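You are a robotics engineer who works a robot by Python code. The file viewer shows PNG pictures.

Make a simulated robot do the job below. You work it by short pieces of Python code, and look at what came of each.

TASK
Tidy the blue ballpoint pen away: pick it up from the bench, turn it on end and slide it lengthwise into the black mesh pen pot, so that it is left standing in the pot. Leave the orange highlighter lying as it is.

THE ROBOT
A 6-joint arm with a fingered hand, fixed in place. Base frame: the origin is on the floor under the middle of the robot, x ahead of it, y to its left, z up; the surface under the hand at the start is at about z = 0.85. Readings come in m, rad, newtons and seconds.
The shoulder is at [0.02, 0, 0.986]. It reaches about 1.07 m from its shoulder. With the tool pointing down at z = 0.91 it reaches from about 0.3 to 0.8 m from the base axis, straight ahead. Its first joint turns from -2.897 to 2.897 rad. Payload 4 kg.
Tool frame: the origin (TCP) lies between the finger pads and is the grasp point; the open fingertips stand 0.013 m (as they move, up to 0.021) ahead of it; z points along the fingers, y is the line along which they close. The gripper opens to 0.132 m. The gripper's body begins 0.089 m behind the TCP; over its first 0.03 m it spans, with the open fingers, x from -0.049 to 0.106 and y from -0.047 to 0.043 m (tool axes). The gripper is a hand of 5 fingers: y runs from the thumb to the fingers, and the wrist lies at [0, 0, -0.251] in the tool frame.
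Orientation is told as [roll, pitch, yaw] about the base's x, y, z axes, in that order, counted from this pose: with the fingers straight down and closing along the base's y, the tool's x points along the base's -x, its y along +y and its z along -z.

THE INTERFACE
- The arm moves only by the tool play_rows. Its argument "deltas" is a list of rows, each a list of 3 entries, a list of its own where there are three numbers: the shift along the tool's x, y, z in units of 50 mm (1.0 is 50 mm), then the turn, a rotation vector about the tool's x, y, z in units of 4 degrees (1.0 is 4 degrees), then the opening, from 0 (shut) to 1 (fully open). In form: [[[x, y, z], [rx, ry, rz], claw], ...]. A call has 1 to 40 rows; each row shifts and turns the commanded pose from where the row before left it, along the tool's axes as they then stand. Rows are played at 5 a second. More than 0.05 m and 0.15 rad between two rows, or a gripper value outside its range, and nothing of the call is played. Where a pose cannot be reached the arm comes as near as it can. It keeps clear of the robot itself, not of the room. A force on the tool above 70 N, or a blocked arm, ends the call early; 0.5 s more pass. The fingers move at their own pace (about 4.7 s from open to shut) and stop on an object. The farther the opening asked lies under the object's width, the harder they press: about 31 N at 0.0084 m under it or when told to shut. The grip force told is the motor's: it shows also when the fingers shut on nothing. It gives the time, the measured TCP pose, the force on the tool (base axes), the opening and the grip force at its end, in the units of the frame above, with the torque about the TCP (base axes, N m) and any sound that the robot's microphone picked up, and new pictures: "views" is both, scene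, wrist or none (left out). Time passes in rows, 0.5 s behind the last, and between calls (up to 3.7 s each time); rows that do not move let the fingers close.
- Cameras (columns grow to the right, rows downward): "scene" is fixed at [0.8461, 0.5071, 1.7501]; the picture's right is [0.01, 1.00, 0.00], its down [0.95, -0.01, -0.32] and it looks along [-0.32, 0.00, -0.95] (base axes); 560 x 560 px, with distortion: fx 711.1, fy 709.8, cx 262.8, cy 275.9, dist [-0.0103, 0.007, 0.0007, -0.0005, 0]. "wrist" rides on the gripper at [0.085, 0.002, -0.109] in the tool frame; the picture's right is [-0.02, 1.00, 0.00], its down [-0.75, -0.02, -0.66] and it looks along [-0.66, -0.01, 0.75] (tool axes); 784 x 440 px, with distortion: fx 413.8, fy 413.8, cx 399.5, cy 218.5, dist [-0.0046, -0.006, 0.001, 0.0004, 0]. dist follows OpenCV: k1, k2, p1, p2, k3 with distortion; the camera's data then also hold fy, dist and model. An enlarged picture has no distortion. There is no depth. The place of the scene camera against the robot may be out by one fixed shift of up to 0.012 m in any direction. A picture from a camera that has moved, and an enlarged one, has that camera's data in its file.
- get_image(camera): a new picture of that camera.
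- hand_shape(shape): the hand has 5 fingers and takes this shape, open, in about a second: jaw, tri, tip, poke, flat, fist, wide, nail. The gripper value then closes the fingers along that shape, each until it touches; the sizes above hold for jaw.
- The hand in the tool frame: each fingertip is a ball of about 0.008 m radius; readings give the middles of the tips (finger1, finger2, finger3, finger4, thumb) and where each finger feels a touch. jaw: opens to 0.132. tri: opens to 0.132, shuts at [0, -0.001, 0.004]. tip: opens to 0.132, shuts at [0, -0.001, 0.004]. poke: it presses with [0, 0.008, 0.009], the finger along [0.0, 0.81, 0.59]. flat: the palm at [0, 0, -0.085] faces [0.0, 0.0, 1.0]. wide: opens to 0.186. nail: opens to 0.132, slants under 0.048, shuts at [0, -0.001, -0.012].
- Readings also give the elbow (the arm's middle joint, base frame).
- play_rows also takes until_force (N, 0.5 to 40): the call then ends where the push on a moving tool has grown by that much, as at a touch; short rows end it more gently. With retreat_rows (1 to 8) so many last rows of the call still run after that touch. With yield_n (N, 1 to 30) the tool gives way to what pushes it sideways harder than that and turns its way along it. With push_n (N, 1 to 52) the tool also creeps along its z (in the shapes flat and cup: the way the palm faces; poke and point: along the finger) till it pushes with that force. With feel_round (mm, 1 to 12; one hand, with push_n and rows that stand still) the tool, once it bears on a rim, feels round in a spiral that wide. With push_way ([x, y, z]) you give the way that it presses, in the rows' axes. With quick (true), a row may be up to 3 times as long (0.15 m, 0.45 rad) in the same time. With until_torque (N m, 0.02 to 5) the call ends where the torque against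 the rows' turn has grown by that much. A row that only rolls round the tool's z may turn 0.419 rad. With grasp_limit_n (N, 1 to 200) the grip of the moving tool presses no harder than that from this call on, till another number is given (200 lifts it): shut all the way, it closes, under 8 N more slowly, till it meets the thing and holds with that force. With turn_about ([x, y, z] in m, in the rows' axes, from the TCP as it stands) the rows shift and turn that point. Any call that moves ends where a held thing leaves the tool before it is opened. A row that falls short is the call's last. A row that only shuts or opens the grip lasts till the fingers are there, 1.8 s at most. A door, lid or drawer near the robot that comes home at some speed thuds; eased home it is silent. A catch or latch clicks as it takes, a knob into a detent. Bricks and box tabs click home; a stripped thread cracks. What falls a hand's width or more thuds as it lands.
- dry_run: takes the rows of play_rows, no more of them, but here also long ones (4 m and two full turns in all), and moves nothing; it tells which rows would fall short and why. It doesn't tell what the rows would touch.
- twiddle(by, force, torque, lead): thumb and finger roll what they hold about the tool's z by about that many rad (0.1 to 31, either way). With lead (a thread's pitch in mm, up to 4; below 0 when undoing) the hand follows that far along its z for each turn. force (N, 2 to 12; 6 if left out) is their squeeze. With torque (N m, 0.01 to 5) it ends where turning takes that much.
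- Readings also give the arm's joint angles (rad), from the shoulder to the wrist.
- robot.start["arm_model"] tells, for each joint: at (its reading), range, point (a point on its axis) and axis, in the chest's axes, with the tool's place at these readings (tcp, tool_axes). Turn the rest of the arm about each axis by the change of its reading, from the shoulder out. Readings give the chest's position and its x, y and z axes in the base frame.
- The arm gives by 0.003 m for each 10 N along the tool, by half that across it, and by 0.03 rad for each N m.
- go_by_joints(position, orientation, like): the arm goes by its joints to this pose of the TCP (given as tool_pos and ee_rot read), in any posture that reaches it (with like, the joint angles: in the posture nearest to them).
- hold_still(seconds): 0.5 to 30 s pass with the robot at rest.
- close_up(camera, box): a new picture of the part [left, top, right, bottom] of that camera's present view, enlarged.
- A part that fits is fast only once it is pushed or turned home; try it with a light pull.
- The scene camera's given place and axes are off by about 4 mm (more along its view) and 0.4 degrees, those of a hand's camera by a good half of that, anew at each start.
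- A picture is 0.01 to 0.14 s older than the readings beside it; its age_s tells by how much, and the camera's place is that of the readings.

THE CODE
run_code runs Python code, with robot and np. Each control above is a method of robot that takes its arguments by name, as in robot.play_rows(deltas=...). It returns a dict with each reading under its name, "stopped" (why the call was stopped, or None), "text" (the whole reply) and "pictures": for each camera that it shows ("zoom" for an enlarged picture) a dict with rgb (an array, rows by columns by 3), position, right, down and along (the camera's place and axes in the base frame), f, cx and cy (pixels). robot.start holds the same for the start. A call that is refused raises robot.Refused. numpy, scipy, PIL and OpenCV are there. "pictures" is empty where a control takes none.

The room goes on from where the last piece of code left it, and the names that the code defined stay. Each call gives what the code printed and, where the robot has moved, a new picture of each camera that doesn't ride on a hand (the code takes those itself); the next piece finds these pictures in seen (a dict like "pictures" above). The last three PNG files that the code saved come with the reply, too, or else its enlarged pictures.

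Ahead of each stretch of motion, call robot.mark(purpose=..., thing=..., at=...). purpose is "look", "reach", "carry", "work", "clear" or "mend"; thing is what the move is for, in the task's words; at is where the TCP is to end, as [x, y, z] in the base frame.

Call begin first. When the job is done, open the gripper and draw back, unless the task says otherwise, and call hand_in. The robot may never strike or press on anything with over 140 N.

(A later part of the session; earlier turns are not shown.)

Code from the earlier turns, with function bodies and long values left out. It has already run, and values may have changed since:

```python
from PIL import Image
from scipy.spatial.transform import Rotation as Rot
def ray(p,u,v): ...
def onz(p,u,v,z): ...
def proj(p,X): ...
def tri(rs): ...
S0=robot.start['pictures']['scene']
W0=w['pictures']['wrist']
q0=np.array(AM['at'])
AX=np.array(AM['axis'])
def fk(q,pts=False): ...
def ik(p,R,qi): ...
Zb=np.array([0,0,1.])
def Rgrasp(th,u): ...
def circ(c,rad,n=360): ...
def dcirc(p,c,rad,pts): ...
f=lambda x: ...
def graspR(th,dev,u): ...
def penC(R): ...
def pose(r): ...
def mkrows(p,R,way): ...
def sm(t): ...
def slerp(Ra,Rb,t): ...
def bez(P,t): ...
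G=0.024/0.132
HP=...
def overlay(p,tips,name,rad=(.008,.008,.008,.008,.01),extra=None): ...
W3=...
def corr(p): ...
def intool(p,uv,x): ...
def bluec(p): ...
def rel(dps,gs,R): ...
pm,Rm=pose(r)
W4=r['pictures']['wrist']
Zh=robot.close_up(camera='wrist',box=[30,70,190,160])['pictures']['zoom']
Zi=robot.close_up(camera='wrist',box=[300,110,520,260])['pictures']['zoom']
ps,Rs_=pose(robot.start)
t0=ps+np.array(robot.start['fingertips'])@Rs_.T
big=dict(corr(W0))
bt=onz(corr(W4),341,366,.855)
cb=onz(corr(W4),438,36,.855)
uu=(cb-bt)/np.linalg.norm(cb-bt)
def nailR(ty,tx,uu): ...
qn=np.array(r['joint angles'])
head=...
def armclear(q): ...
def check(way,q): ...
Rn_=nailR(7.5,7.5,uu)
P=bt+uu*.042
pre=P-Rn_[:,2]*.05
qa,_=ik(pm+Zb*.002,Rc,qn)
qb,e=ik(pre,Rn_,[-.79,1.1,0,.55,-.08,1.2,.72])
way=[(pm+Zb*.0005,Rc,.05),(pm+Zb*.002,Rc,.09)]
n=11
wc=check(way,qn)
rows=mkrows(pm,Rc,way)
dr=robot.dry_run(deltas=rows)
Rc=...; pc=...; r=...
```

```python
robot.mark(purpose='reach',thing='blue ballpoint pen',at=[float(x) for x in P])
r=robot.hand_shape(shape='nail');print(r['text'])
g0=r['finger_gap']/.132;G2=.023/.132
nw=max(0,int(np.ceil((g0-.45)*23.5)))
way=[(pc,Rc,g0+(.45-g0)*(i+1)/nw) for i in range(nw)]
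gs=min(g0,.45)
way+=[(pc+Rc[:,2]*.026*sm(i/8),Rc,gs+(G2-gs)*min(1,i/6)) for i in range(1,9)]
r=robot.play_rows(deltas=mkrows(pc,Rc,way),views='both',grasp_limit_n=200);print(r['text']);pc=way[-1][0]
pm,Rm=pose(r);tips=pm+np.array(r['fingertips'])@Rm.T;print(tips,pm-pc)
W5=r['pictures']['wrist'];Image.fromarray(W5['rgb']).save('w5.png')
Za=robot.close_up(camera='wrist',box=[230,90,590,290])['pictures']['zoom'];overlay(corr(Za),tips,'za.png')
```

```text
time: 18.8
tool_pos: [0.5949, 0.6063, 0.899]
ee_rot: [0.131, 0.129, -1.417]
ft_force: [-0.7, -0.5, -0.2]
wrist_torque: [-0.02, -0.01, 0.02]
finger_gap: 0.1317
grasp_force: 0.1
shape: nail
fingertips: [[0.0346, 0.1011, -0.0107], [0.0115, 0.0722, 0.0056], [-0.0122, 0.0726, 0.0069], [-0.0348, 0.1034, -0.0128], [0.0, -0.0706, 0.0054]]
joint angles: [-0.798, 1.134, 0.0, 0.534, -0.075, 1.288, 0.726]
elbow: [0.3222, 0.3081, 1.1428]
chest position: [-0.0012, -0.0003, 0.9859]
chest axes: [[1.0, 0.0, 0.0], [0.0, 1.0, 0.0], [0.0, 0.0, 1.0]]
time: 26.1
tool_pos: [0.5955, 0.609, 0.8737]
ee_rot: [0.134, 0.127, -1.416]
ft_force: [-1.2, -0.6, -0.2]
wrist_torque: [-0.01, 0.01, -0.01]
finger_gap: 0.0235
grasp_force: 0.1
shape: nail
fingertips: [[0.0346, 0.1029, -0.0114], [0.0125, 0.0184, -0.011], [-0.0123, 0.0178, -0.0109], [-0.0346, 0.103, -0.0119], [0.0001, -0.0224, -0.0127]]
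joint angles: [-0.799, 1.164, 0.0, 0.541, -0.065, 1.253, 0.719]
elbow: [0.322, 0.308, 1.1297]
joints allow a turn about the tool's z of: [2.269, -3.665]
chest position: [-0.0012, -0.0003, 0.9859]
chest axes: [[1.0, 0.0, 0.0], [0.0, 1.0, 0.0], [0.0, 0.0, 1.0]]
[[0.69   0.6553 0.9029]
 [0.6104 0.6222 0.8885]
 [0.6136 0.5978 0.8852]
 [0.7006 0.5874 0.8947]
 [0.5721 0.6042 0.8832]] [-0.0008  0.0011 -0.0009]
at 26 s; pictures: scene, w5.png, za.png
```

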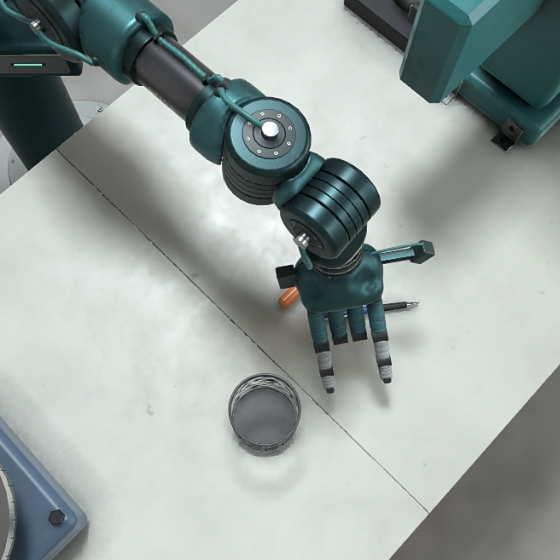

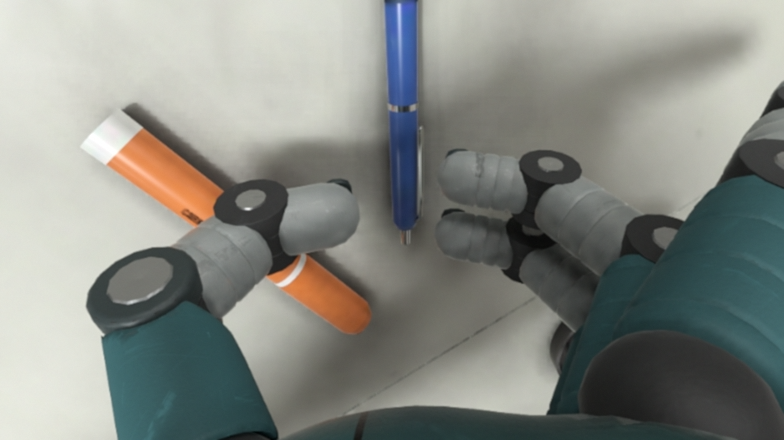

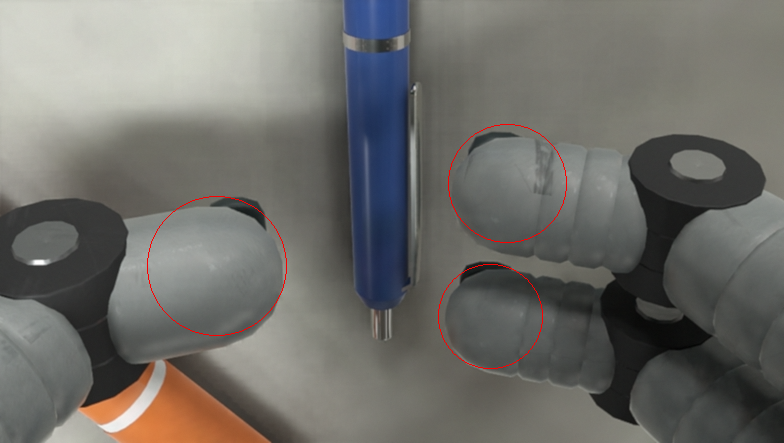

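```python
def corr(p):
    q=dict(p);q['position']=p['position']-.0016*p['right']+.0025*p['down'];return q
print('button',tri([ray(corr(W4),341,364),ray(corr(Za),382,338)]))
print('cap',tri([ray(corr(W4),95,115),ray(corr(W3),103,135),ray(corr(W5),112,138)]))
for z in (.854,.857):
    bt=onz(corr(Za),382,338,z);rg=onz(corr(Za),376,38,z);gb=onz(corr(W5),401,-1,z)
    uu=(gb-bt)/np.linalg.norm(gb-bt);vv=np.cross(uu,Zb)
    print(z,bt,rg,np.linalg.norm(rg-bt),uu,[(round((X-bt)@uu,4),round((X-bt)@vv,4)) for X in tips[[1,2,4]]])
print('tool x',Rm[:,0])
h1=onz(corr(W5),102,129,.86);h2=onz(corr(W5),364,325,.86);print('hl',h1,h2,np.linalg.norm(onz(corr(W5),81,148,.86)-onz(corr(W5),122,109,.86)))
TJ=[intool(W5,(249,199),.011),intool(W5,(139,280),.014)];FJ=[intool(W5,(550,164),.021),intool(W5,(672,237),.023)];print(TJ,FJ)
hd=(h2-h1)/np.linalg.norm(h2-h1)
mid=np.array([0,-.001,-.0118])
for s in (.034,.042,.05):
    P=bt+uu*s;P[2]=.862;p_=P-Rm@mid
    out=[]
    for t_ in (0,.3,.6,1):
        J=TJ[0]*(1-t_)+TJ[1]*t_;J[0]=0;X=p_+Rm@J;out.append(np.linalg.norm(np.cross(X-h1,hd)).round(4))
    print(s,p_,out,ik(p_,Rc,r['joint angles']))
```

```text
button (array([0.6047, 0.5707, 0.8539]), [np.float64(0.0001268673613259518), np.float64(0.00012686736132601305)])
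cap (array([0.5033, 0.6152, 0.8603]), [np.float64(0.0006411734187004937), np.float64(0.0007273931370712391), np.float64(0.00018214518464181525)])
0.854 [0.6045 0.5708 0.854 ] [0.5961 0.6302 0.854 ] 0.06007609718227675 [-0.139   0.9903  0.    ] [(np.float64(0.0501), np.float64(0.013)), (np.float64(0.0255), np.float64(0.0128)), (np.float64(0.0376), np.float64(-0.0275))]
0.857 [0.6038 0.573  0.857 ] [0.5956 0.6312 0.857 ] 0.05878571385076195 [-0.139   0.9903  0.    ] [(np.float64(0.0478), np.float64(0.0134)), (np.float64(0.0232), np.float64(0.0132)), (np.float64(0.0353), np.float64(-0.0271))]
tool x [-0.1529  0.9801  0.1267]
hl [0.5011 0.6179 0.86  ] [0.5895 0.5276 0.86  ] 0.020411642540109017
[array([ 0.011 , -0.043 , -0.0193]), array([ 0.014 , -0.058 , -0.0514])] [array([ 0.021 ,  0.0398, -0.0191]), array([ 0.023 ,  0.0562, -0.0495])]
0.034 [0.6014 0.6085 0.8505] [np.float64(0.0276), np.float64(0.0254), np.float64(0.0273), np.float64(0.0348)] (array([-0.7933,  1.1908,  0.    ,  0.5461, -0.0735,  1.2214,  0.719 ]), np.float64(9.065530742163747e-11))
0.042 [0.6003 0.6164 0.8505] [np.float64(0.0323), np.float64(0.0296), np.float64(0.0304), np.float64(0.0364)] (array([-0.8006,  1.2271,  0.    ,  0.4653, -0.0793,  1.2657,  0.7328]), np.float64(5.0968175762323265e-09))
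0.05 [0.5992 0.6244 0.8505] [np.float64(0.037), np.float64(0.0339), np.float64(0.0339), np.float64(0.0385)] (array([-0.8066,  1.283 ,  0.    ,  0.3402, -0.0973,  1.3346,  0.7576]), np.float64(3.446507654075128e-08))
at 26 s; pictures: none, as the robot has not moved
```

```python
bt=onz(corr(Za),382,338,.8545);uu=np.array([-0.141,0.990,0]);uu/=np.linalg.norm(uu);vv=np.cross(uu,Zb)
Rg=nailR(7.5,6.0,uu);P=bt+uu*.039+vv*.0005;P[2]=.8645;pg=P-Rg@mid
print(pg,ik(pg-Zb*.005,Rg,r['joint angles']))
G3=.020/.132
pt=pg-(pm-pc)*.5
way=[(bez([pc,pt+Zb*.014,pt],sm(i/7)),slerp(Rc,Rg,sm(i/5)),G3) for i in range(1,8)]
robot.mark(purpose='reach',thing='blue ballpoint pen',at=[float(x) for x in pg-Zb*.003])
r=robot.play_rows(deltas=mkrows(pc,Rc,way),views='wrist',until_force=3);print(r['text']);pc,Rc=way[-1][:2]
pm,Rm=pose(r);tips=pm+np.array(r['fingertips'])@Rm.T;print(tips,pm-pc)
print([(round((X-bt)@uu,4),round((X-bt)@vv,4)) for X in tips[[1,2,4]]])
W6=r['pictures']['wrist'];Image.fromarray(W6['rgb']).save('w6.png')
Za=robot.close_up(camera='wrist',box=[230,110,590,310])['pictures']['zoom'];overlay(corr(Za),tips,'za.png')
```

```text
[0.6014 0.6116 0.853 ] (array([-0.7815,  1.2569,  0.    ,  0.404 , -0.1682,  1.3157,  0.8063]), np.float64(1.1383823949369382e-12))
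time: 27.9
tool_pos: [0.6025, 0.6128, 0.8518]
ee_rot: [0.107, 0.131, -1.421]
ft_force: [0.0, 0.0, -0.8]
wrist_torque: [0.01, -0.03, -0.02]
finger_gap: 0.0201
grasp_force: 0.0
shape: nail
fingertips: [[0.0346, 0.1029, -0.0114], [0.0123, 0.0185, -0.0099], [-0.0123, 0.0178, -0.0109], [-0.0344, 0.1009, -0.0095], [0.0009, -0.0213, -0.0124]]
joint angles: [-0.778, 1.276, 0.0, 0.349, -0.192, 1.349, 0.827]
elbow: [0.3387, 0.3136, 1.078]
joints allow a turn about the tool's z of: [2.094, -3.84]
chest position: [-0.0012, -0.0003, 0.9859]
chest axes: [[1.0, 0.0, 0.0], [0.0, 1.0, 0.0], [0.0, 0.0, 1.0]]
[[0.6978 0.6589 0.8785]
 [0.6181 0.6259 0.8651]
 [0.6209 0.6016 0.8628]
 [0.7062 0.5913 0.8674]
 [0.5803 0.609  0.8619]] [ 0.0007  0.0017 -0.0016]
[(np.float64(0.0523), np.float64(0.0212)), (np.float64(0.0278), np.float64(0.0206)), (np.float64(0.0409), np.float64(-0.0185))]
at 28 s; pictures: scene, w6.png, za.png
```

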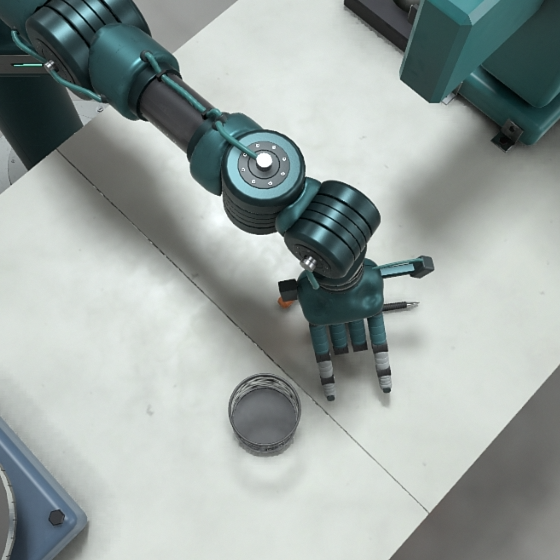

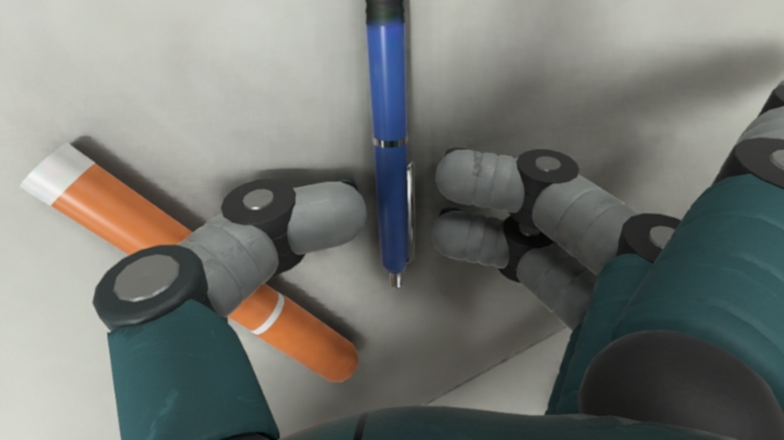

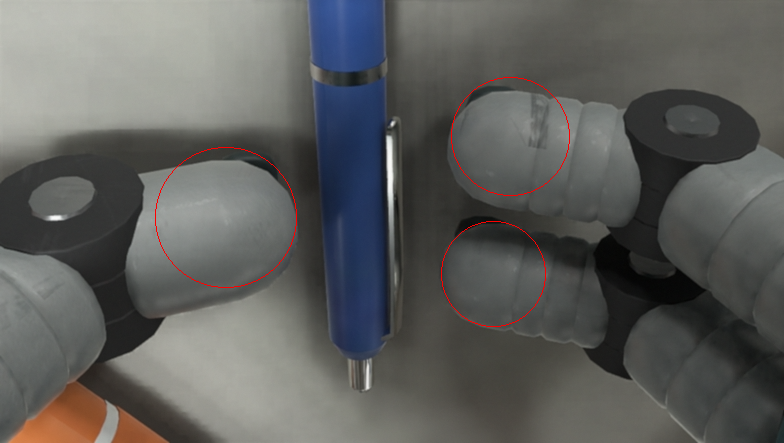

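```python
sh=-.0016*vv-.002*uu
r=robot.play_rows(deltas=rel([sh]+[[0,0,0]]*6,[G3]*7,Rc),views='wrist',push_n=3.5);print(r['text'])
pm,Rm=pose(r);tips=pm+np.array(r['fingertips'])@Rm.T;print(tips)
print([(round((X-bt)@uu,4),round((X-bt)@vv,4)) for X in tips[[1,2,4]]])
Za=robot.close_up(camera='wrist',box=[230,110,590,310])['pictures']['zoom'];overlay(corr(Za),tips,'za.png')
```

```text
time: 29.4
tool_pos: [0.6021, 0.6111, 0.8496]
ee_rot: [0.105, 0.131, -1.421]
ft_force: [-0.6, 0.4, 3.0]
mean force: [-0.38, -0.2, 2.44]
wrist_torque: [-0.03, 0.06, -0.01]
finger_gap: 0.0199
grasp_force: 0.1
shape: nail
fingertips: [[0.0346, 0.1029, -0.0114], [0.0123, 0.0185, -0.0099], [-0.0123, 0.0178, -0.0109], [-0.0344, 0.1009, -0.0095], [-0.0006, -0.0199, -0.0138]]
touch: [-, -, -, -, [-0.0054, -0.0204, -0.0039]]
joint angles: [-0.78, 1.248, 0.0, 0.421, -0.164, 1.309, 0.801]
elbow: [0.3379, 0.3106, 1.0914]
joints allow a turn about the tool's z of: [2.094, -4.014]
chest position: [-0.0012, -0.0003, 0.9859]
chest axes: [[1.0, 0.0, 0.0], [0.0, 1.0, 0.0], [0.0, 0.0, 1.0]]
[[0.6974 0.6573 0.8761]
 [0.6177 0.6242 0.8629]
 [0.6205 0.5999 0.8606]
 [0.7058 0.5896 0.865 ]
 [0.5814 0.6058 0.8611]]
[(np.float64(0.0507), np.float64(0.0206)), (np.float64(0.0262), np.float64(0.02)), (np.float64(0.0376), np.float64(-0.0179))]
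at 29 s; pictures: scene, za.png
```

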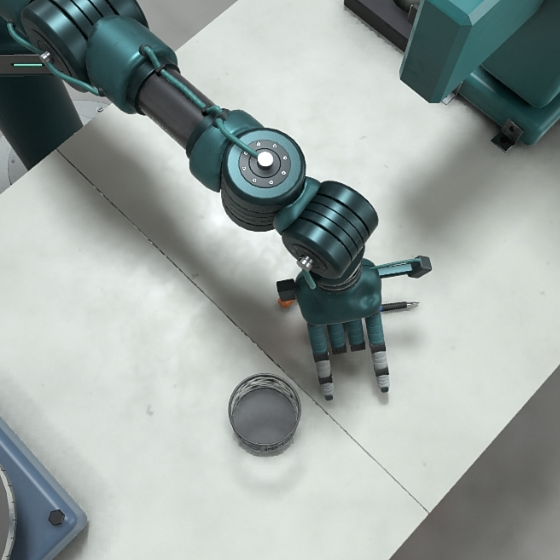

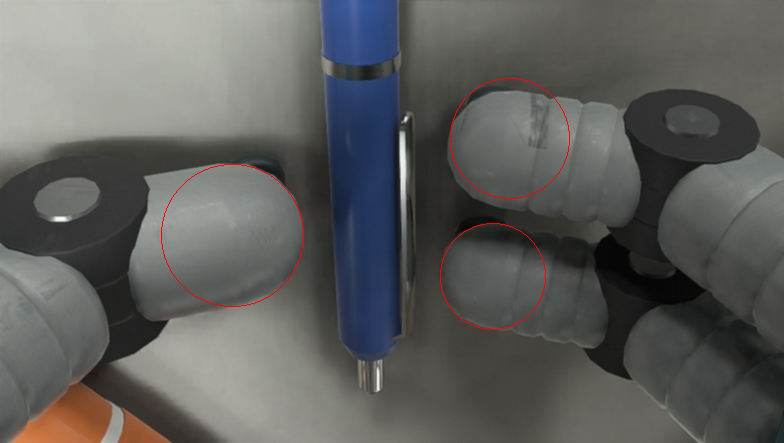

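```python
r=robot.play_rows(deltas=rel([[0,0,0]]*10,[G3]*3+[0]*7,Rc),views='wrist',push_n=5.5,grasp_limit_n=6);print(r['text'])
pm,Rm=pose(r);tips=pm+np.array(r['fingertips'])@Rm.T;print(tips)
print([(round((X-bt)@uu,4),round((X-bt)@vv,4)) for X in tips[[1,2,4]]])
W7=r['pictures']['wrist'];Image.fromarray(W7['rgb']).save('w7.png')
Za=robot.close_up(camera='wrist',box=[230,110,590,310])['pictures']['zoom'];Image.fromarray(Za['rgb']).save('za.png')
```

```text
time: 32.5
tool_pos: [0.6028, 0.6112, 0.8491]
ee_rot: [0.114, 0.128, -1.421]
ft_force: [1.2, -1.2, 5.4]
mean force: [-0.05, -0.15, 4.94]
wrist_torque: [-0.06, -0.28, 0.0]
finger_gap: 0.0071
grasp_force: 6.1
shape: nail
fingertips: [[0.0353, 0.0821, 0.0024], [0.0116, 0.0099, -0.0111], [-0.0125, 0.0106, -0.0114], [-0.0355, 0.089, -0.0021], [-0.0001, -0.0148, -0.0142]]
touch: [-, [0.0113, 0.0039, -0.0084], [-0.0119, 0.0035, -0.0114], [-0.035, 0.0886, 0.0045], [-0.001, -0.0095, -0.0094]]
joint angles: [-0.785, 1.244, 0.0, 0.431, -0.127, 1.295, 0.768]
elbow: [0.333, 0.3125, 1.0955]
joints allow a turn about the tool's z of: [2.094, -4.014]
chest position: [-0.0013, -0.0004, 0.9859]
chest axes: [[1.0, 0.0, 0.0001], [0.0, 1.0, 0.0001], [-0.0001, -0.0001, 1.0]]
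[[0.6786 0.6572 0.8605]
 [0.6098 0.6223 0.8626]
 [0.614  0.5987 0.8599]
 [0.6955 0.588  0.8567]
 [0.5869 0.6071 0.8614]]
[(np.float64(0.0499), np.float64(0.0125)), (np.float64(0.026), np.float64(0.0134)), (np.float64(0.0381), np.float64(-0.0123))]
at 33 s; pictures: scene, w7.png, za.png
```

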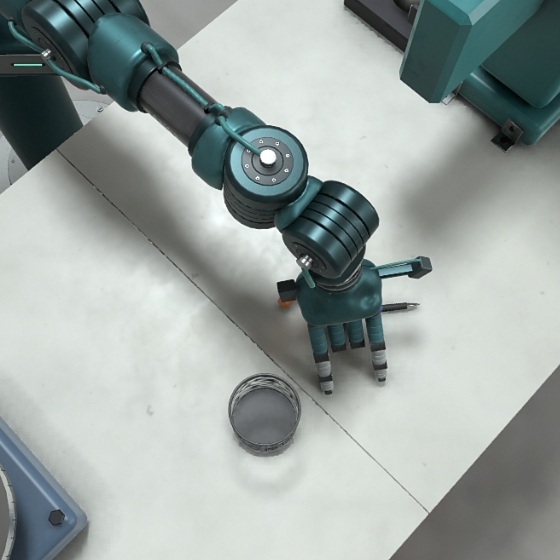

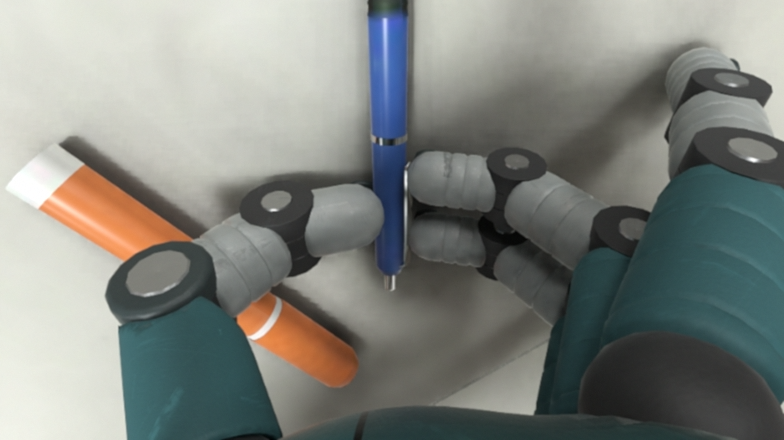

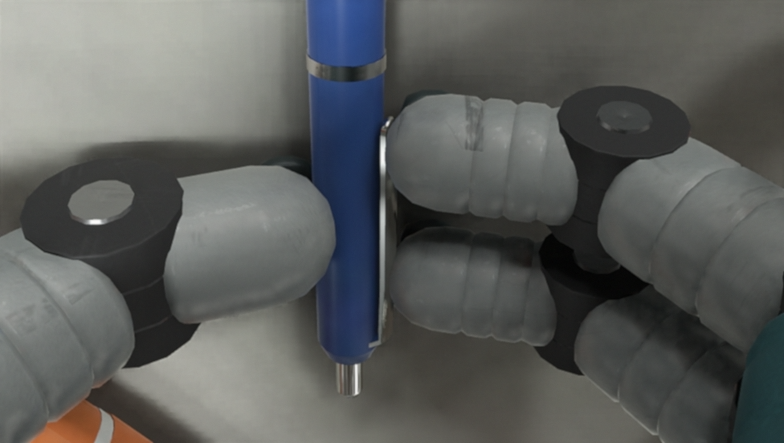

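```python
up=-Rc[:,2]
robot.mark(purpose='carry',thing='blue ballpoint pen',at=[float(x) for x in pm+up*.03])
r=robot.play_rows(deltas=rel([up*d for d in(.002,.003,.005,.007,.008,.006)],[0]*6,Rc),views='wrist');print(r['text'])
pm,Rm=pose(r);tips=pm+np.array(r['fingertips'])@Rm.T;print(tips)
W8=r['pictures']['wrist'];Image.fromarray(W8['rgb']).save('w8.png')
Za=robot.close_up(camera='wrist',box=[230,110,590,310])['pictures']['zoom'];Image.fromarray(Za['rgb']).save('za.png')
Zs=robot.close_up(camera='scene',box=[310,250,450,390])['pictures']['zoom'];Image.fromarray(Zs['rgb']).save('zs.png')
```

```text
time: 34.0
tool_pos: [0.5995, 0.6055, 0.8753]
ee_rot: [0.107, 0.131, -1.421]
ft_force: [-0.1, -0.2, -0.3]
wrist_torque: [0.02, 0.0, -0.02]
finger_gap: 0.0002
grasp_force: 0.3
shape: nail
fingertips: [[0.0345, 0.0967, -0.0077], [0.0123, 0.005, -0.0111], [-0.0122, 0.0048, -0.0104], [-0.0359, 0.0981, -0.0085], [0.0004, -0.0104, -0.0134]]
joint angles: [-0.777, 1.208, 0.0, 0.438, -0.178, 1.33, 0.81]
elbow: [0.3333, 0.3076, 1.1087]
joints allow a turn about the tool's z of: [2.094, -4.014]
chest position: [-0.0012, -0.0003, 0.9859]
chest axes: [[1.0, 0.0, 0.0], [0.0, 1.0, 0.0], [0.0, 0.0, 1.0]]
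stopped in row 6: the held thing left the tool; the commanded pose is now the measured one
[[0.689  0.6512 0.8976]
 [0.6016 0.6166 0.8884]
 [0.6051 0.5927 0.8845]
 [0.7007 0.5823 0.8894]
 [0.588  0.6026 0.8875]]
at 34 s; pictures: scene, w8.png, za.png, zs.png
```

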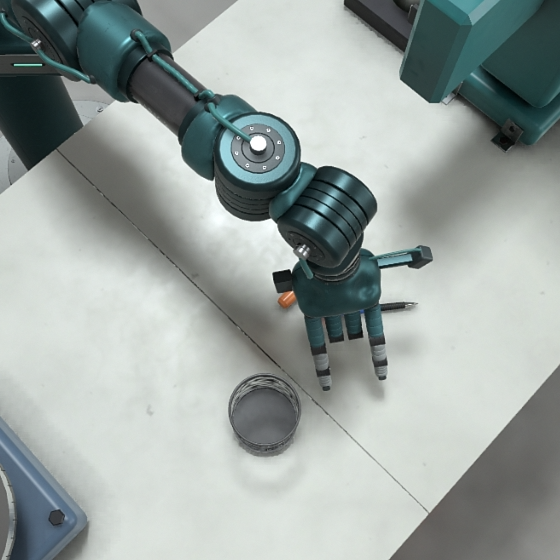

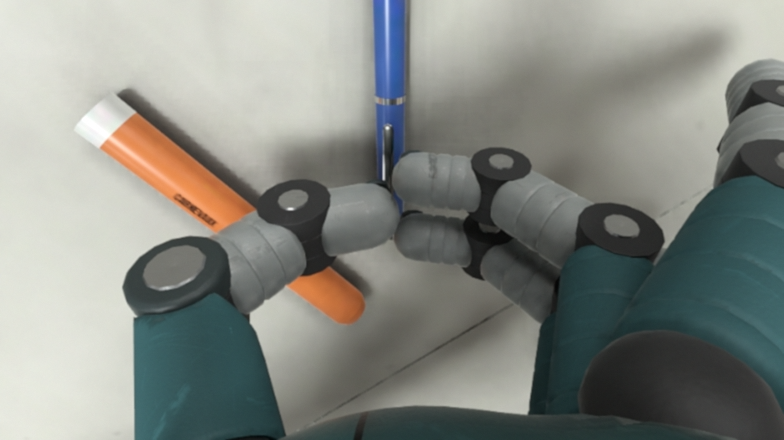

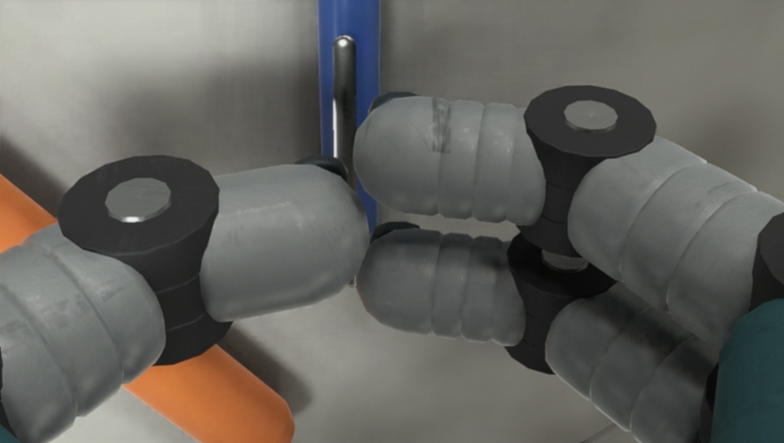

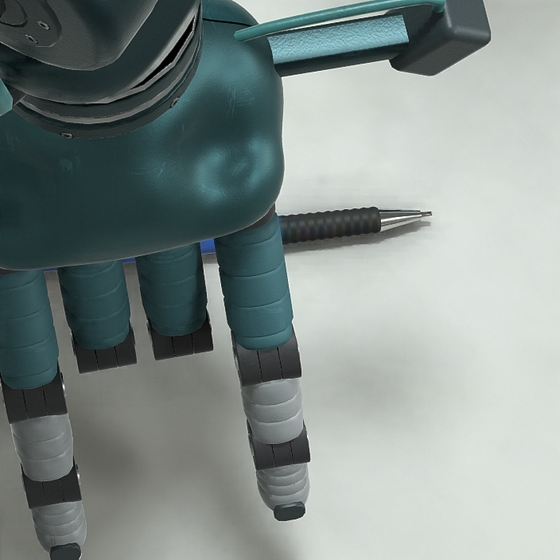

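```python
Zb2=robot.close_up(camera='wrist',box=[270,0,510,135])['pictures']['zoom'];Image.fromarray(Zb2['rgb']).save('zb.png')
def penline(p,rows_,z):
    im=p['rgb'].astype(int);m=(im[...,2]-im[...,0]>22)&(im[...,2]-im[...,1]>14);out=[]
    for y in rows_:
        xs=np.nonzero(m[y,330:470])[0]+330
        if len(xs)>5: out.append(onz(corr(p),(xs.min()+xs.max())/2,y,z))
    return np.array(out)
L_=penline(W8,list(range(3,92,6))+list(range(110,150,6)),.8545)
k=np.polyfit(L_[:,1],L_[:,0],1);uu=np.array([k[0],1,0]);uu/=np.linalg.norm(uu);vv=np.cross(uu,Zb)
rg=onz(corr(W8),390.5,99,.8545);rg[0]=np.polyval(k,rg[1]);print(uu,rg);bt=rg-uu*.0595;print(bt)
for s in (.036,.04):
  for ty,tx in((0,12),(1,12),(2,11),(3,10),(3,11),(4,9),(4,10),(5,9)):
    R=nailR(ty,tx,uu);P=bt+uu*s;P[2]=.8535;p_=P-R@np.array([0,-.001,-.005])
    out=[]
    for t_ in (0,.3,.6,1):
        J=TJ[0]*(1-t_)+TJ[1]*t_+[0,.003,0];J[0]=0;X=p_+R@J;out.append(np.linalg.norm(np.cross(X-h1,hd)).round(4))
    q,e=ik(p_,R,r['joint angles']);q2,e2=ik(p_-R[:,2]*.03,R,q)
    print(s,ty,tx,q,round(e,4),q2[3].round(2),min(out))
```

```text
[-0.11    0.9939  0.    ] [0.5949 0.6294 0.8545]
[0.6014 0.5702 0.8545]
0.036 0 12 [-0.9021  1.2626  0.      0.3993  0.5312  1.2824  0.2663] 0.0036 0.43 0.0244
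0.036 1 12 [-0.8972  1.2665  0.      0.3885  0.5071  1.2901  0.2855] 0.0006 0.42 0.0242
0.036 2 11 [-0.8763  1.2324  0.      0.4618  0.3659  1.2655  0.407 ] 0.0 0.4 0.0245
0.036 3 10 [-0.8583  1.2159  0.      0.496   0.2621  1.2562  0.4918] 0.0 0.49 0.0248
0.036 3 11 [-0.8627  1.1951  0.      0.5448  0.2688  1.2141  0.4917] 0.0 0.54 0.0243
0.036 4 9 [-0.8414  1.2081  0.      0.5116  0.1709  1.2545  0.5643] 0.0 0.51 0.0251
0.036 4 10 [-0.8468  1.1887  0.      0.5568  0.1889  1.2145  0.5536] 0.0 0.56 0.0246
0.036 5 9 [-0.831   1.1858  0.      0.5616  0.1105  1.2172  0.6138] 0.0 0.57 0.0249
0.04 0 12 [-0.9044  1.2654  0.      0.3938  0.5236  1.2814  0.2754] 0.0053 0.42 0.0263
0.04 1 12 [-0.8994  1.2693  0.      0.3829  0.4994  1.2891  0.2948] 0.0022 0.41 0.0261
0.04 2 11 [-0.8873  1.2767  0.      0.3625  0.4438  1.3151  0.3369] 0.0006 0.39 0.0267
0.04 3 10 [-0.8657  1.2448  0.      0.4317  0.2986  1.2905  0.4612] 0.0 0.37 0.0271
0.04 3 11 [-0.8688  1.2172  0.      0.4954  0.2933  1.2404  0.4721] 0.0 0.49 0.0264
0.04 4 9 [-0.8471  1.2305  0.      0.4617  0.19    1.2817  0.5502] 0.0 0.46 0.0274
0.04 4 10 [-0.8522  1.2078  0.      0.5144  0.2045  1.2376  0.5426] 0.0 0.52 0.0269
0.04 5 9 [-0.8358  1.2035  0.      0.5225  0.1199  1.2386  0.6088] 0.0 0.53 0.0272
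at 34 s; pictures: zb.png
```

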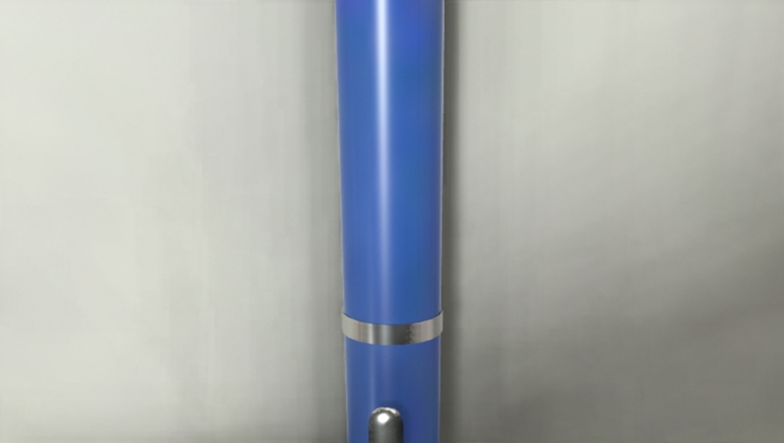

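```python
Rg=nailR(3,10.3,uu);P=bt+uu*.0395;P[2]=.8575;GR=np.array([0,-.001,-.005]);pg=P-Rg@GR
G4=.016/.132;n=9
way=[(bez([pm,pg+Zb*.016,pg],sm(i/n)),slerp(Rc,Rg,sm(i/7)),G4) for i in range(1,n+1)]
wc=check(way,r['joint angles']);rows=mkrows(pm,Rc,way);dr=robot.dry_run(deltas=rows+[[[0,0,.14],[0,0,0],G4]]);print(dr['text'])
if 'every row' in dr['text'] and wc>.025:
    robot.mark(purpose='mend',thing='blue ballpoint pen',at=[float(x) for x in pg-Zb*.004])
    r=robot.play_rows(deltas=rows,views='wrist',until_force=3);print(r['text']);pc,Rc=way[-1][:2]
    pm,Rm=pose(r);tips=pm+np.array(r['fingertips'])@Rm.T;print(tips,pm-pc,Rot.from_matrix(Rm@Rc.T).as_rotvec())
    print([(round((X-bt)@uu,4),round((X-bt)@vv,4)) for X in tips[[1,2,4]]])
    W6=r['pictures']['wrist'];Image.fromarray(W6['rgb']).save('w6.png')
    Za=robot.close_up(camera='wrist',box=[230,110,590,310])['pictures']['zoom'];overlay(corr(Za),tips,'za.png')
```

```text
[0.5995 0.6058 0.8748] [-0.7818  1.2059  0.      0.4429 -0.15    1.328   0.7907] 0.0 hand 0.118 arm 0.067
[0.5994 0.6066 0.8735] [-0.7961  1.2005  0.      0.4584 -0.0699  1.3179  0.7299] 0.0 hand 0.119 arm 0.064
[0.5992 0.6075 0.8713] [-0.8145  1.2001  0.      0.4655  0.0297  1.3097  0.6559] 0.0 hand 0.12 arm 0.06
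[0.5991 0.6084 0.8682] [-0.8339  1.2067  0.      0.4601  0.1339  1.3053  0.5792] 0.0 hand 0.121 arm 0.056
[0.599  0.6092 0.8645] [-0.8517  1.2195  0.      0.4432  0.2309  1.3048  0.5072] 0.0 hand 0.123 arm 0.05
[0.599  0.6097 0.8604] [-0.8647  1.2341  0.      0.4231  0.3047  1.306   0.4515] 0.0 hand 0.126 arm 0.044
[0.5989 0.6099 0.8567] [-0.8688  1.2387  0.      0.4239  0.3241  1.2991  0.4385] 0.0 hand 0.127 arm 0.042
[0.5989 0.61   0.8539] [-0.8675  1.2356  0.      0.4387  0.3104  1.288   0.4514] 0.0 hand 0.129 arm 0.044
[0.5989 0.61   0.8528] [-0.867   1.2345  0.      0.4441  0.3056  1.2838  0.4559] 0.0 hand 0.13 arm 0.044
every row is in reach
fingertips at the last pose, as now bent (base frame): [[0.69, 0.655, 0.873], [0.602, 0.622, 0.859], [0.605, 0.598, 0.857], [0.699, 0.585, 0.87], [0.588, 0.608, 0.858]]
time: 36.3
tool_pos: [0.5986, 0.6098, 0.8523]
ee_rot: [0.185, 0.052, -1.451]
ft_force: [-0.5, 0.3, 0.5]
wrist_torque: [-0.03, -0.01, -0.01]
finger_gap: 0.0144
grasp_force: 0.0
shape: nail
fingertips: [[0.0352, 0.1035, -0.0119], [0.012, 0.0159, -0.0108], [-0.0114, 0.017, -0.0105], [-0.0348, 0.1034, -0.012], [-0.0002, -0.0175, -0.0122]]
joint angles: [-0.866, 1.222, 0.0, 0.471, 0.288, 1.267, 0.469]
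elbow: [0.3051, 0.3354, 1.103]
joints allow a turn about the tool's z of: [2.793, -3.491]
chest position: [-0.0012, -0.0003, 0.9859]
chest axes: [[1.0, 0.0, 0.0], [0.0, 1.0, 0.0], [0.0, 0.0, 1.0]]
[[0.6934 0.655  0.8848]
 [0.6108 0.6226 0.8664]
 [0.6147 0.5996 0.8651]
 [0.7017 0.5856 0.8813]
 [0.5794 0.6068 0.8611]] [-0.0003 -0.0002 -0.0005] [ 0.0011 -0.0051  0.0047]
[(np.float64(0.051), np.float64(0.0151)), (np.float64(0.0277), np.float64(0.0164)), (np.float64(0.0388), np.float64(-0.0179))]
at 36 s; pictures: scene, w6.png, za.png
```

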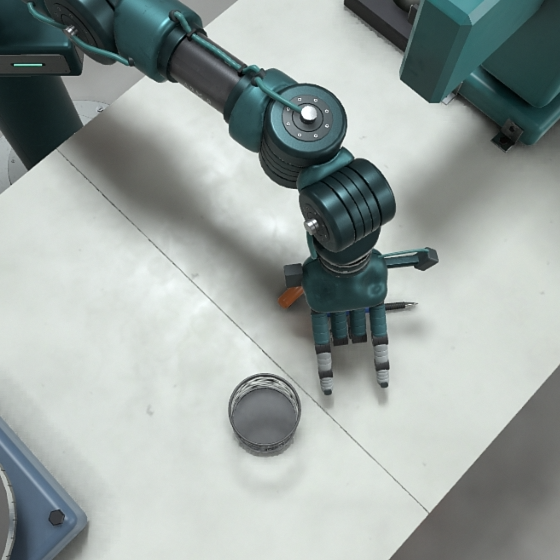

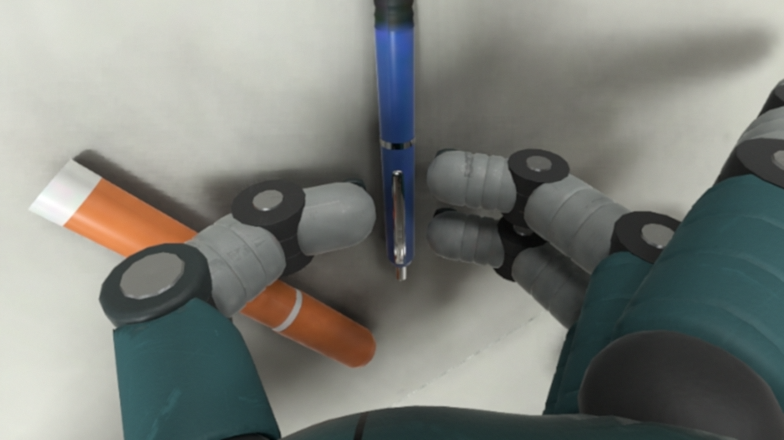

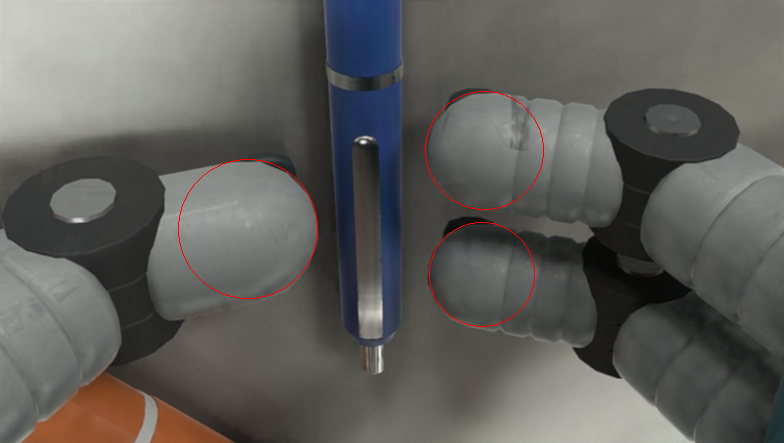

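```python
r=robot.play_rows(deltas=rel([[0,0,0]]*6,[G4]*6,Rc),views='wrist',push_n=7);print(r['text'])
pm,Rm=pose(r);tips=pm+np.array(r['fingertips'])@Rm.T;print(tips)
print([(round((X-bt)@uu,4),round((X-bt)@vv,4)) for X in tips[[1,2,4]]])
Za=robot.close_up(camera='wrist',box=[130,110,590,370])['pictures']['zoom'];Image.fromarray(Za['rgb']).save('za.png')
```

```text
time: 37.9
tool_pos: [0.6002, 0.61, 0.849]
ee_rot: [0.181, 0.056, -1.452]
ft_force: [-1.6, 0.5, 7.6]
mean force: [-1.25, 0.16, 4.69]
wrist_torque: [-0.01, 0.2, -0.04]
finger_gap: 0.0159
grasp_force: 0.1
shape: nail
fingertips: [[0.0352, 0.1035, -0.0119], [0.012, 0.0159, -0.0108], [-0.0114, 0.017, -0.0105], [-0.0348, 0.1034, -0.012], [0.0002, -0.0185, -0.0132]]
touch: [-, -, -, -, [-0.0015, -0.0186, -0.0043]]
joint angles: [-0.862, 1.23, 0.0, 0.461, 0.276, 1.269, 0.478]
elbow: [0.3055, 0.3379, 1.101]
joints allow a turn about the tool's z of: [2.793, -3.491]
chest position: [-0.0013, -0.0004, 0.9859]
chest axes: [[1.0, 0.0, 0.0001], [0.0, 1.0, 0.0001], [-0.0001, -0.0001, 1.0]]
[[0.6952 0.655  0.8813]
 [0.6125 0.6228 0.8631]
 [0.6164 0.5997 0.8617]
 [0.7034 0.5856 0.8774]
 [0.5798 0.6072 0.8587]]
[(np.float64(0.051), np.float64(0.0168)), (np.float64(0.0276), np.float64(0.0181)), (np.float64(0.0391), np.float64(-0.0174))]
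at 38 s; pictures: scene, za.png
```

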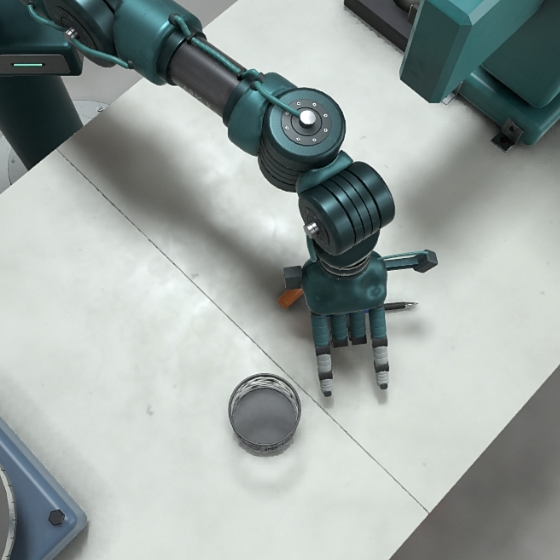

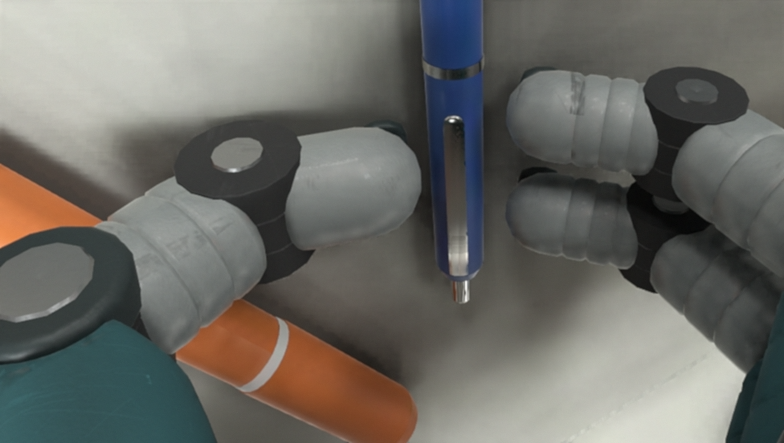

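```python
r=robot.play_rows(deltas=rel([[0,0,0]]*6,[0]*6,Rc),views='wrist',push_n=7,grasp_limit_n=7);print(r['text'])
pm,Rm=pose(r);tips=pm+np.array(r['fingertips'])@Rm.T;print(tips)
print([(round((X-bt)@uu,4),round((X-bt)@vv,4)) for X in tips[[1,2,4]]])
W7=r['pictures']['wrist'];Image.fromarray(W7['rgb']).save('w7.png')
Za=robot.close_up(camera='wrist',box=[280,130,540,290])['pictures']['zoom'];Image.fromarray((255*(Za['rgb']/255.)**.7).astype('uint8')).save('za.png')
```

```text
time: 40.3
tool_pos: [0.6004, 0.61, 0.849]
ee_rot: [0.182, 0.056, -1.452]
ft_force: [-0.5, -0.1, 7.2]
mean force: [-0.67, -0.48, 6.19]
wrist_torque: [-0.04, 0.12, -0.03]
finger_gap: 0.005
grasp_force: 7.0
shape: nail
fingertips: [[0.0356, 0.0828, 0.0013], [0.0124, 0.0094, -0.0107], [-0.0121, 0.0089, -0.0114], [-0.0348, 0.0826, 0.0013], [0.0, -0.0131, -0.0138]]
touch: [-, [0.0113, 0.0037, -0.0088], [-0.0116, 0.0025, -0.0097], -, [0.0018, -0.009, -0.006]]
joint angles: [-0.862, 1.229, 0.0, 0.471, 0.274, 1.26, 0.482]
elbow: [0.3095, 0.3367, 1.0994]
joints allow a turn about the tool's z of: [2.793, -3.491]
chest position: [-0.0013, -0.0004, 0.9859]
chest axes: [[1.0, 0.0, 0.0001], [0.0, 1.0, 0.0001], [-0.0001, -0.0001, 1.0]]
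[[0.6774 0.6542 0.8647]
 [0.6063 0.6225 0.8619]
 [0.6086 0.5981 0.8611]
 [0.6855 0.5844 0.8607]
 [0.5852 0.6076 0.8602]]
[(np.float64(0.0514), np.float64(0.0106)), (np.float64(0.0269), np.float64(0.0102)), (np.float64(0.0389), np.float64(-0.012))]
at 40 s; pictures: scene, w7.png, za.png
```

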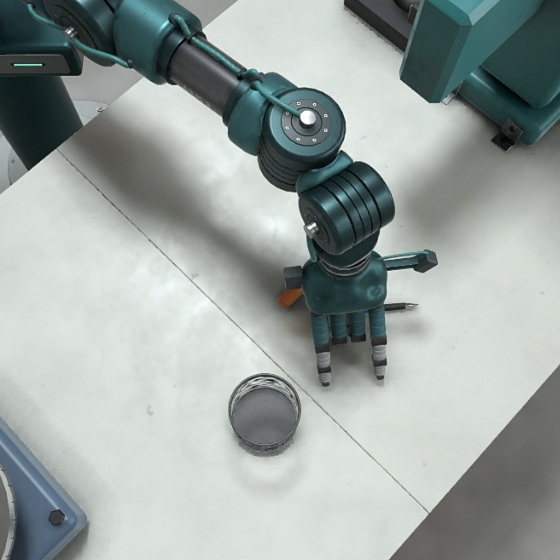

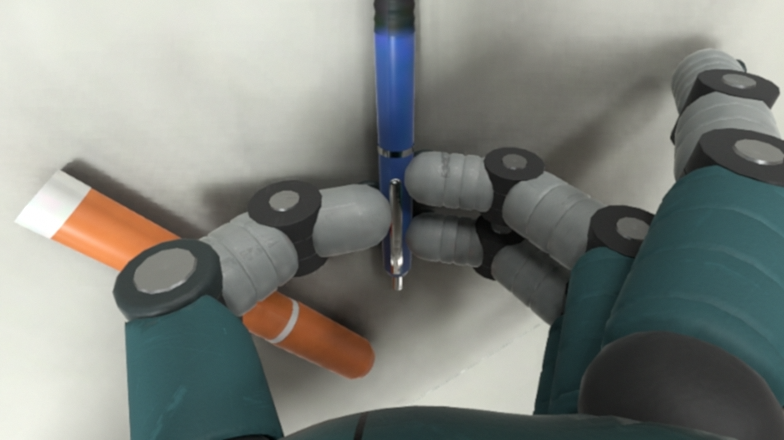

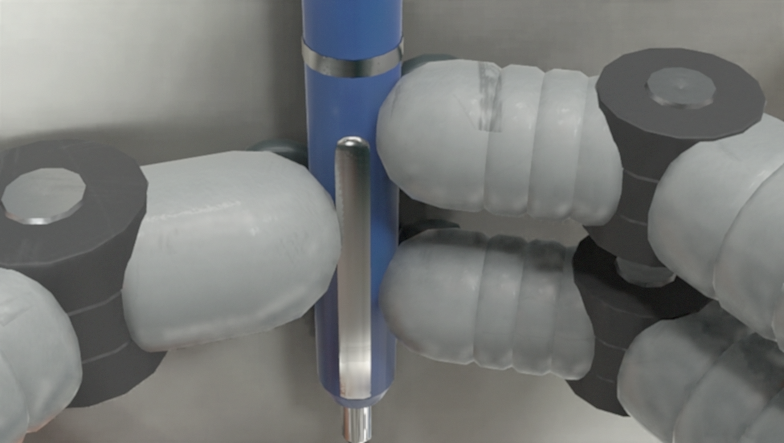

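```python
up=-Rc[:,2]
robot.mark(purpose='carry',thing='blue ballpoint pen',at=[float(x) for x in pm+up*.025])
r=robot.play_rows(deltas=rel([up*d for d in(.002,.003,.005,.007,.007,.004)],[0]*6,Rc),views='wrist');print(r['text'])
pm,Rm=pose(r);tips=pm+np.array(r['fingertips'])@Rm.T;print(tips)
W8=r['pictures']['wrist'];Image.fromarray(W8['rgb']).save('w8.png')
Za=robot.close_up(camera='wrist',box=[280,130,540,290])['pictures']['zoom'];Image.fromarray((255*(Za['rgb']/255.)**.7).astype('uint8')).save('za.png')
Zs=robot.close_up(camera='scene',box=[310,250,450,390])['pictures']['zoom'];Image.fromarray(Zs['rgb']).save('zs.png')
```

```text
time: 42.0
tool_pos: [0.5966, 0.6075, 0.8743]
ee_rot: [0.183, 0.055, -1.452]
ft_force: [0.3, 0.2, -0.5]
wrist_torque: [-0.03, -0.01, 0.0]
finger_gap: 0.0042
grasp_force: 6.3
shape: nail
fingertips: [[0.0347, 0.0778, 0.0033], [0.0124, 0.0094, -0.0107], [-0.0121, 0.0089, -0.0114], [-0.0351, 0.08, 0.0023], [0.0, -0.0131, -0.0138]]
touch: [-, [0.0131, 0.0023, -0.0069], [-0.0117, 0.003, -0.0089], -, [0.0022, -0.0056, -0.008]]
joint angles: [-0.869, 1.197, 0.0, 0.469, 0.314, 1.292, 0.445]
elbow: [0.3025, 0.3331, 1.1145]
joints allow a turn about the tool's z of: [2.793, -3.491]
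chest position: [-0.0012, -0.0003, 0.9859]
chest axes: [[1.0, 0.0, 0.0], [0.0, 1.0, 0.0], [0.0, 0.0, 1.0]]
[[0.6691 0.6504 0.8871]
 [0.6025 0.62   0.8872]
 [0.6047 0.5956 0.8864]
 [0.6794 0.5814 0.8846]
 [0.5814 0.6051 0.8855]]
at 42 s; pictures: scene, w8.png, za.png, zs.png
```

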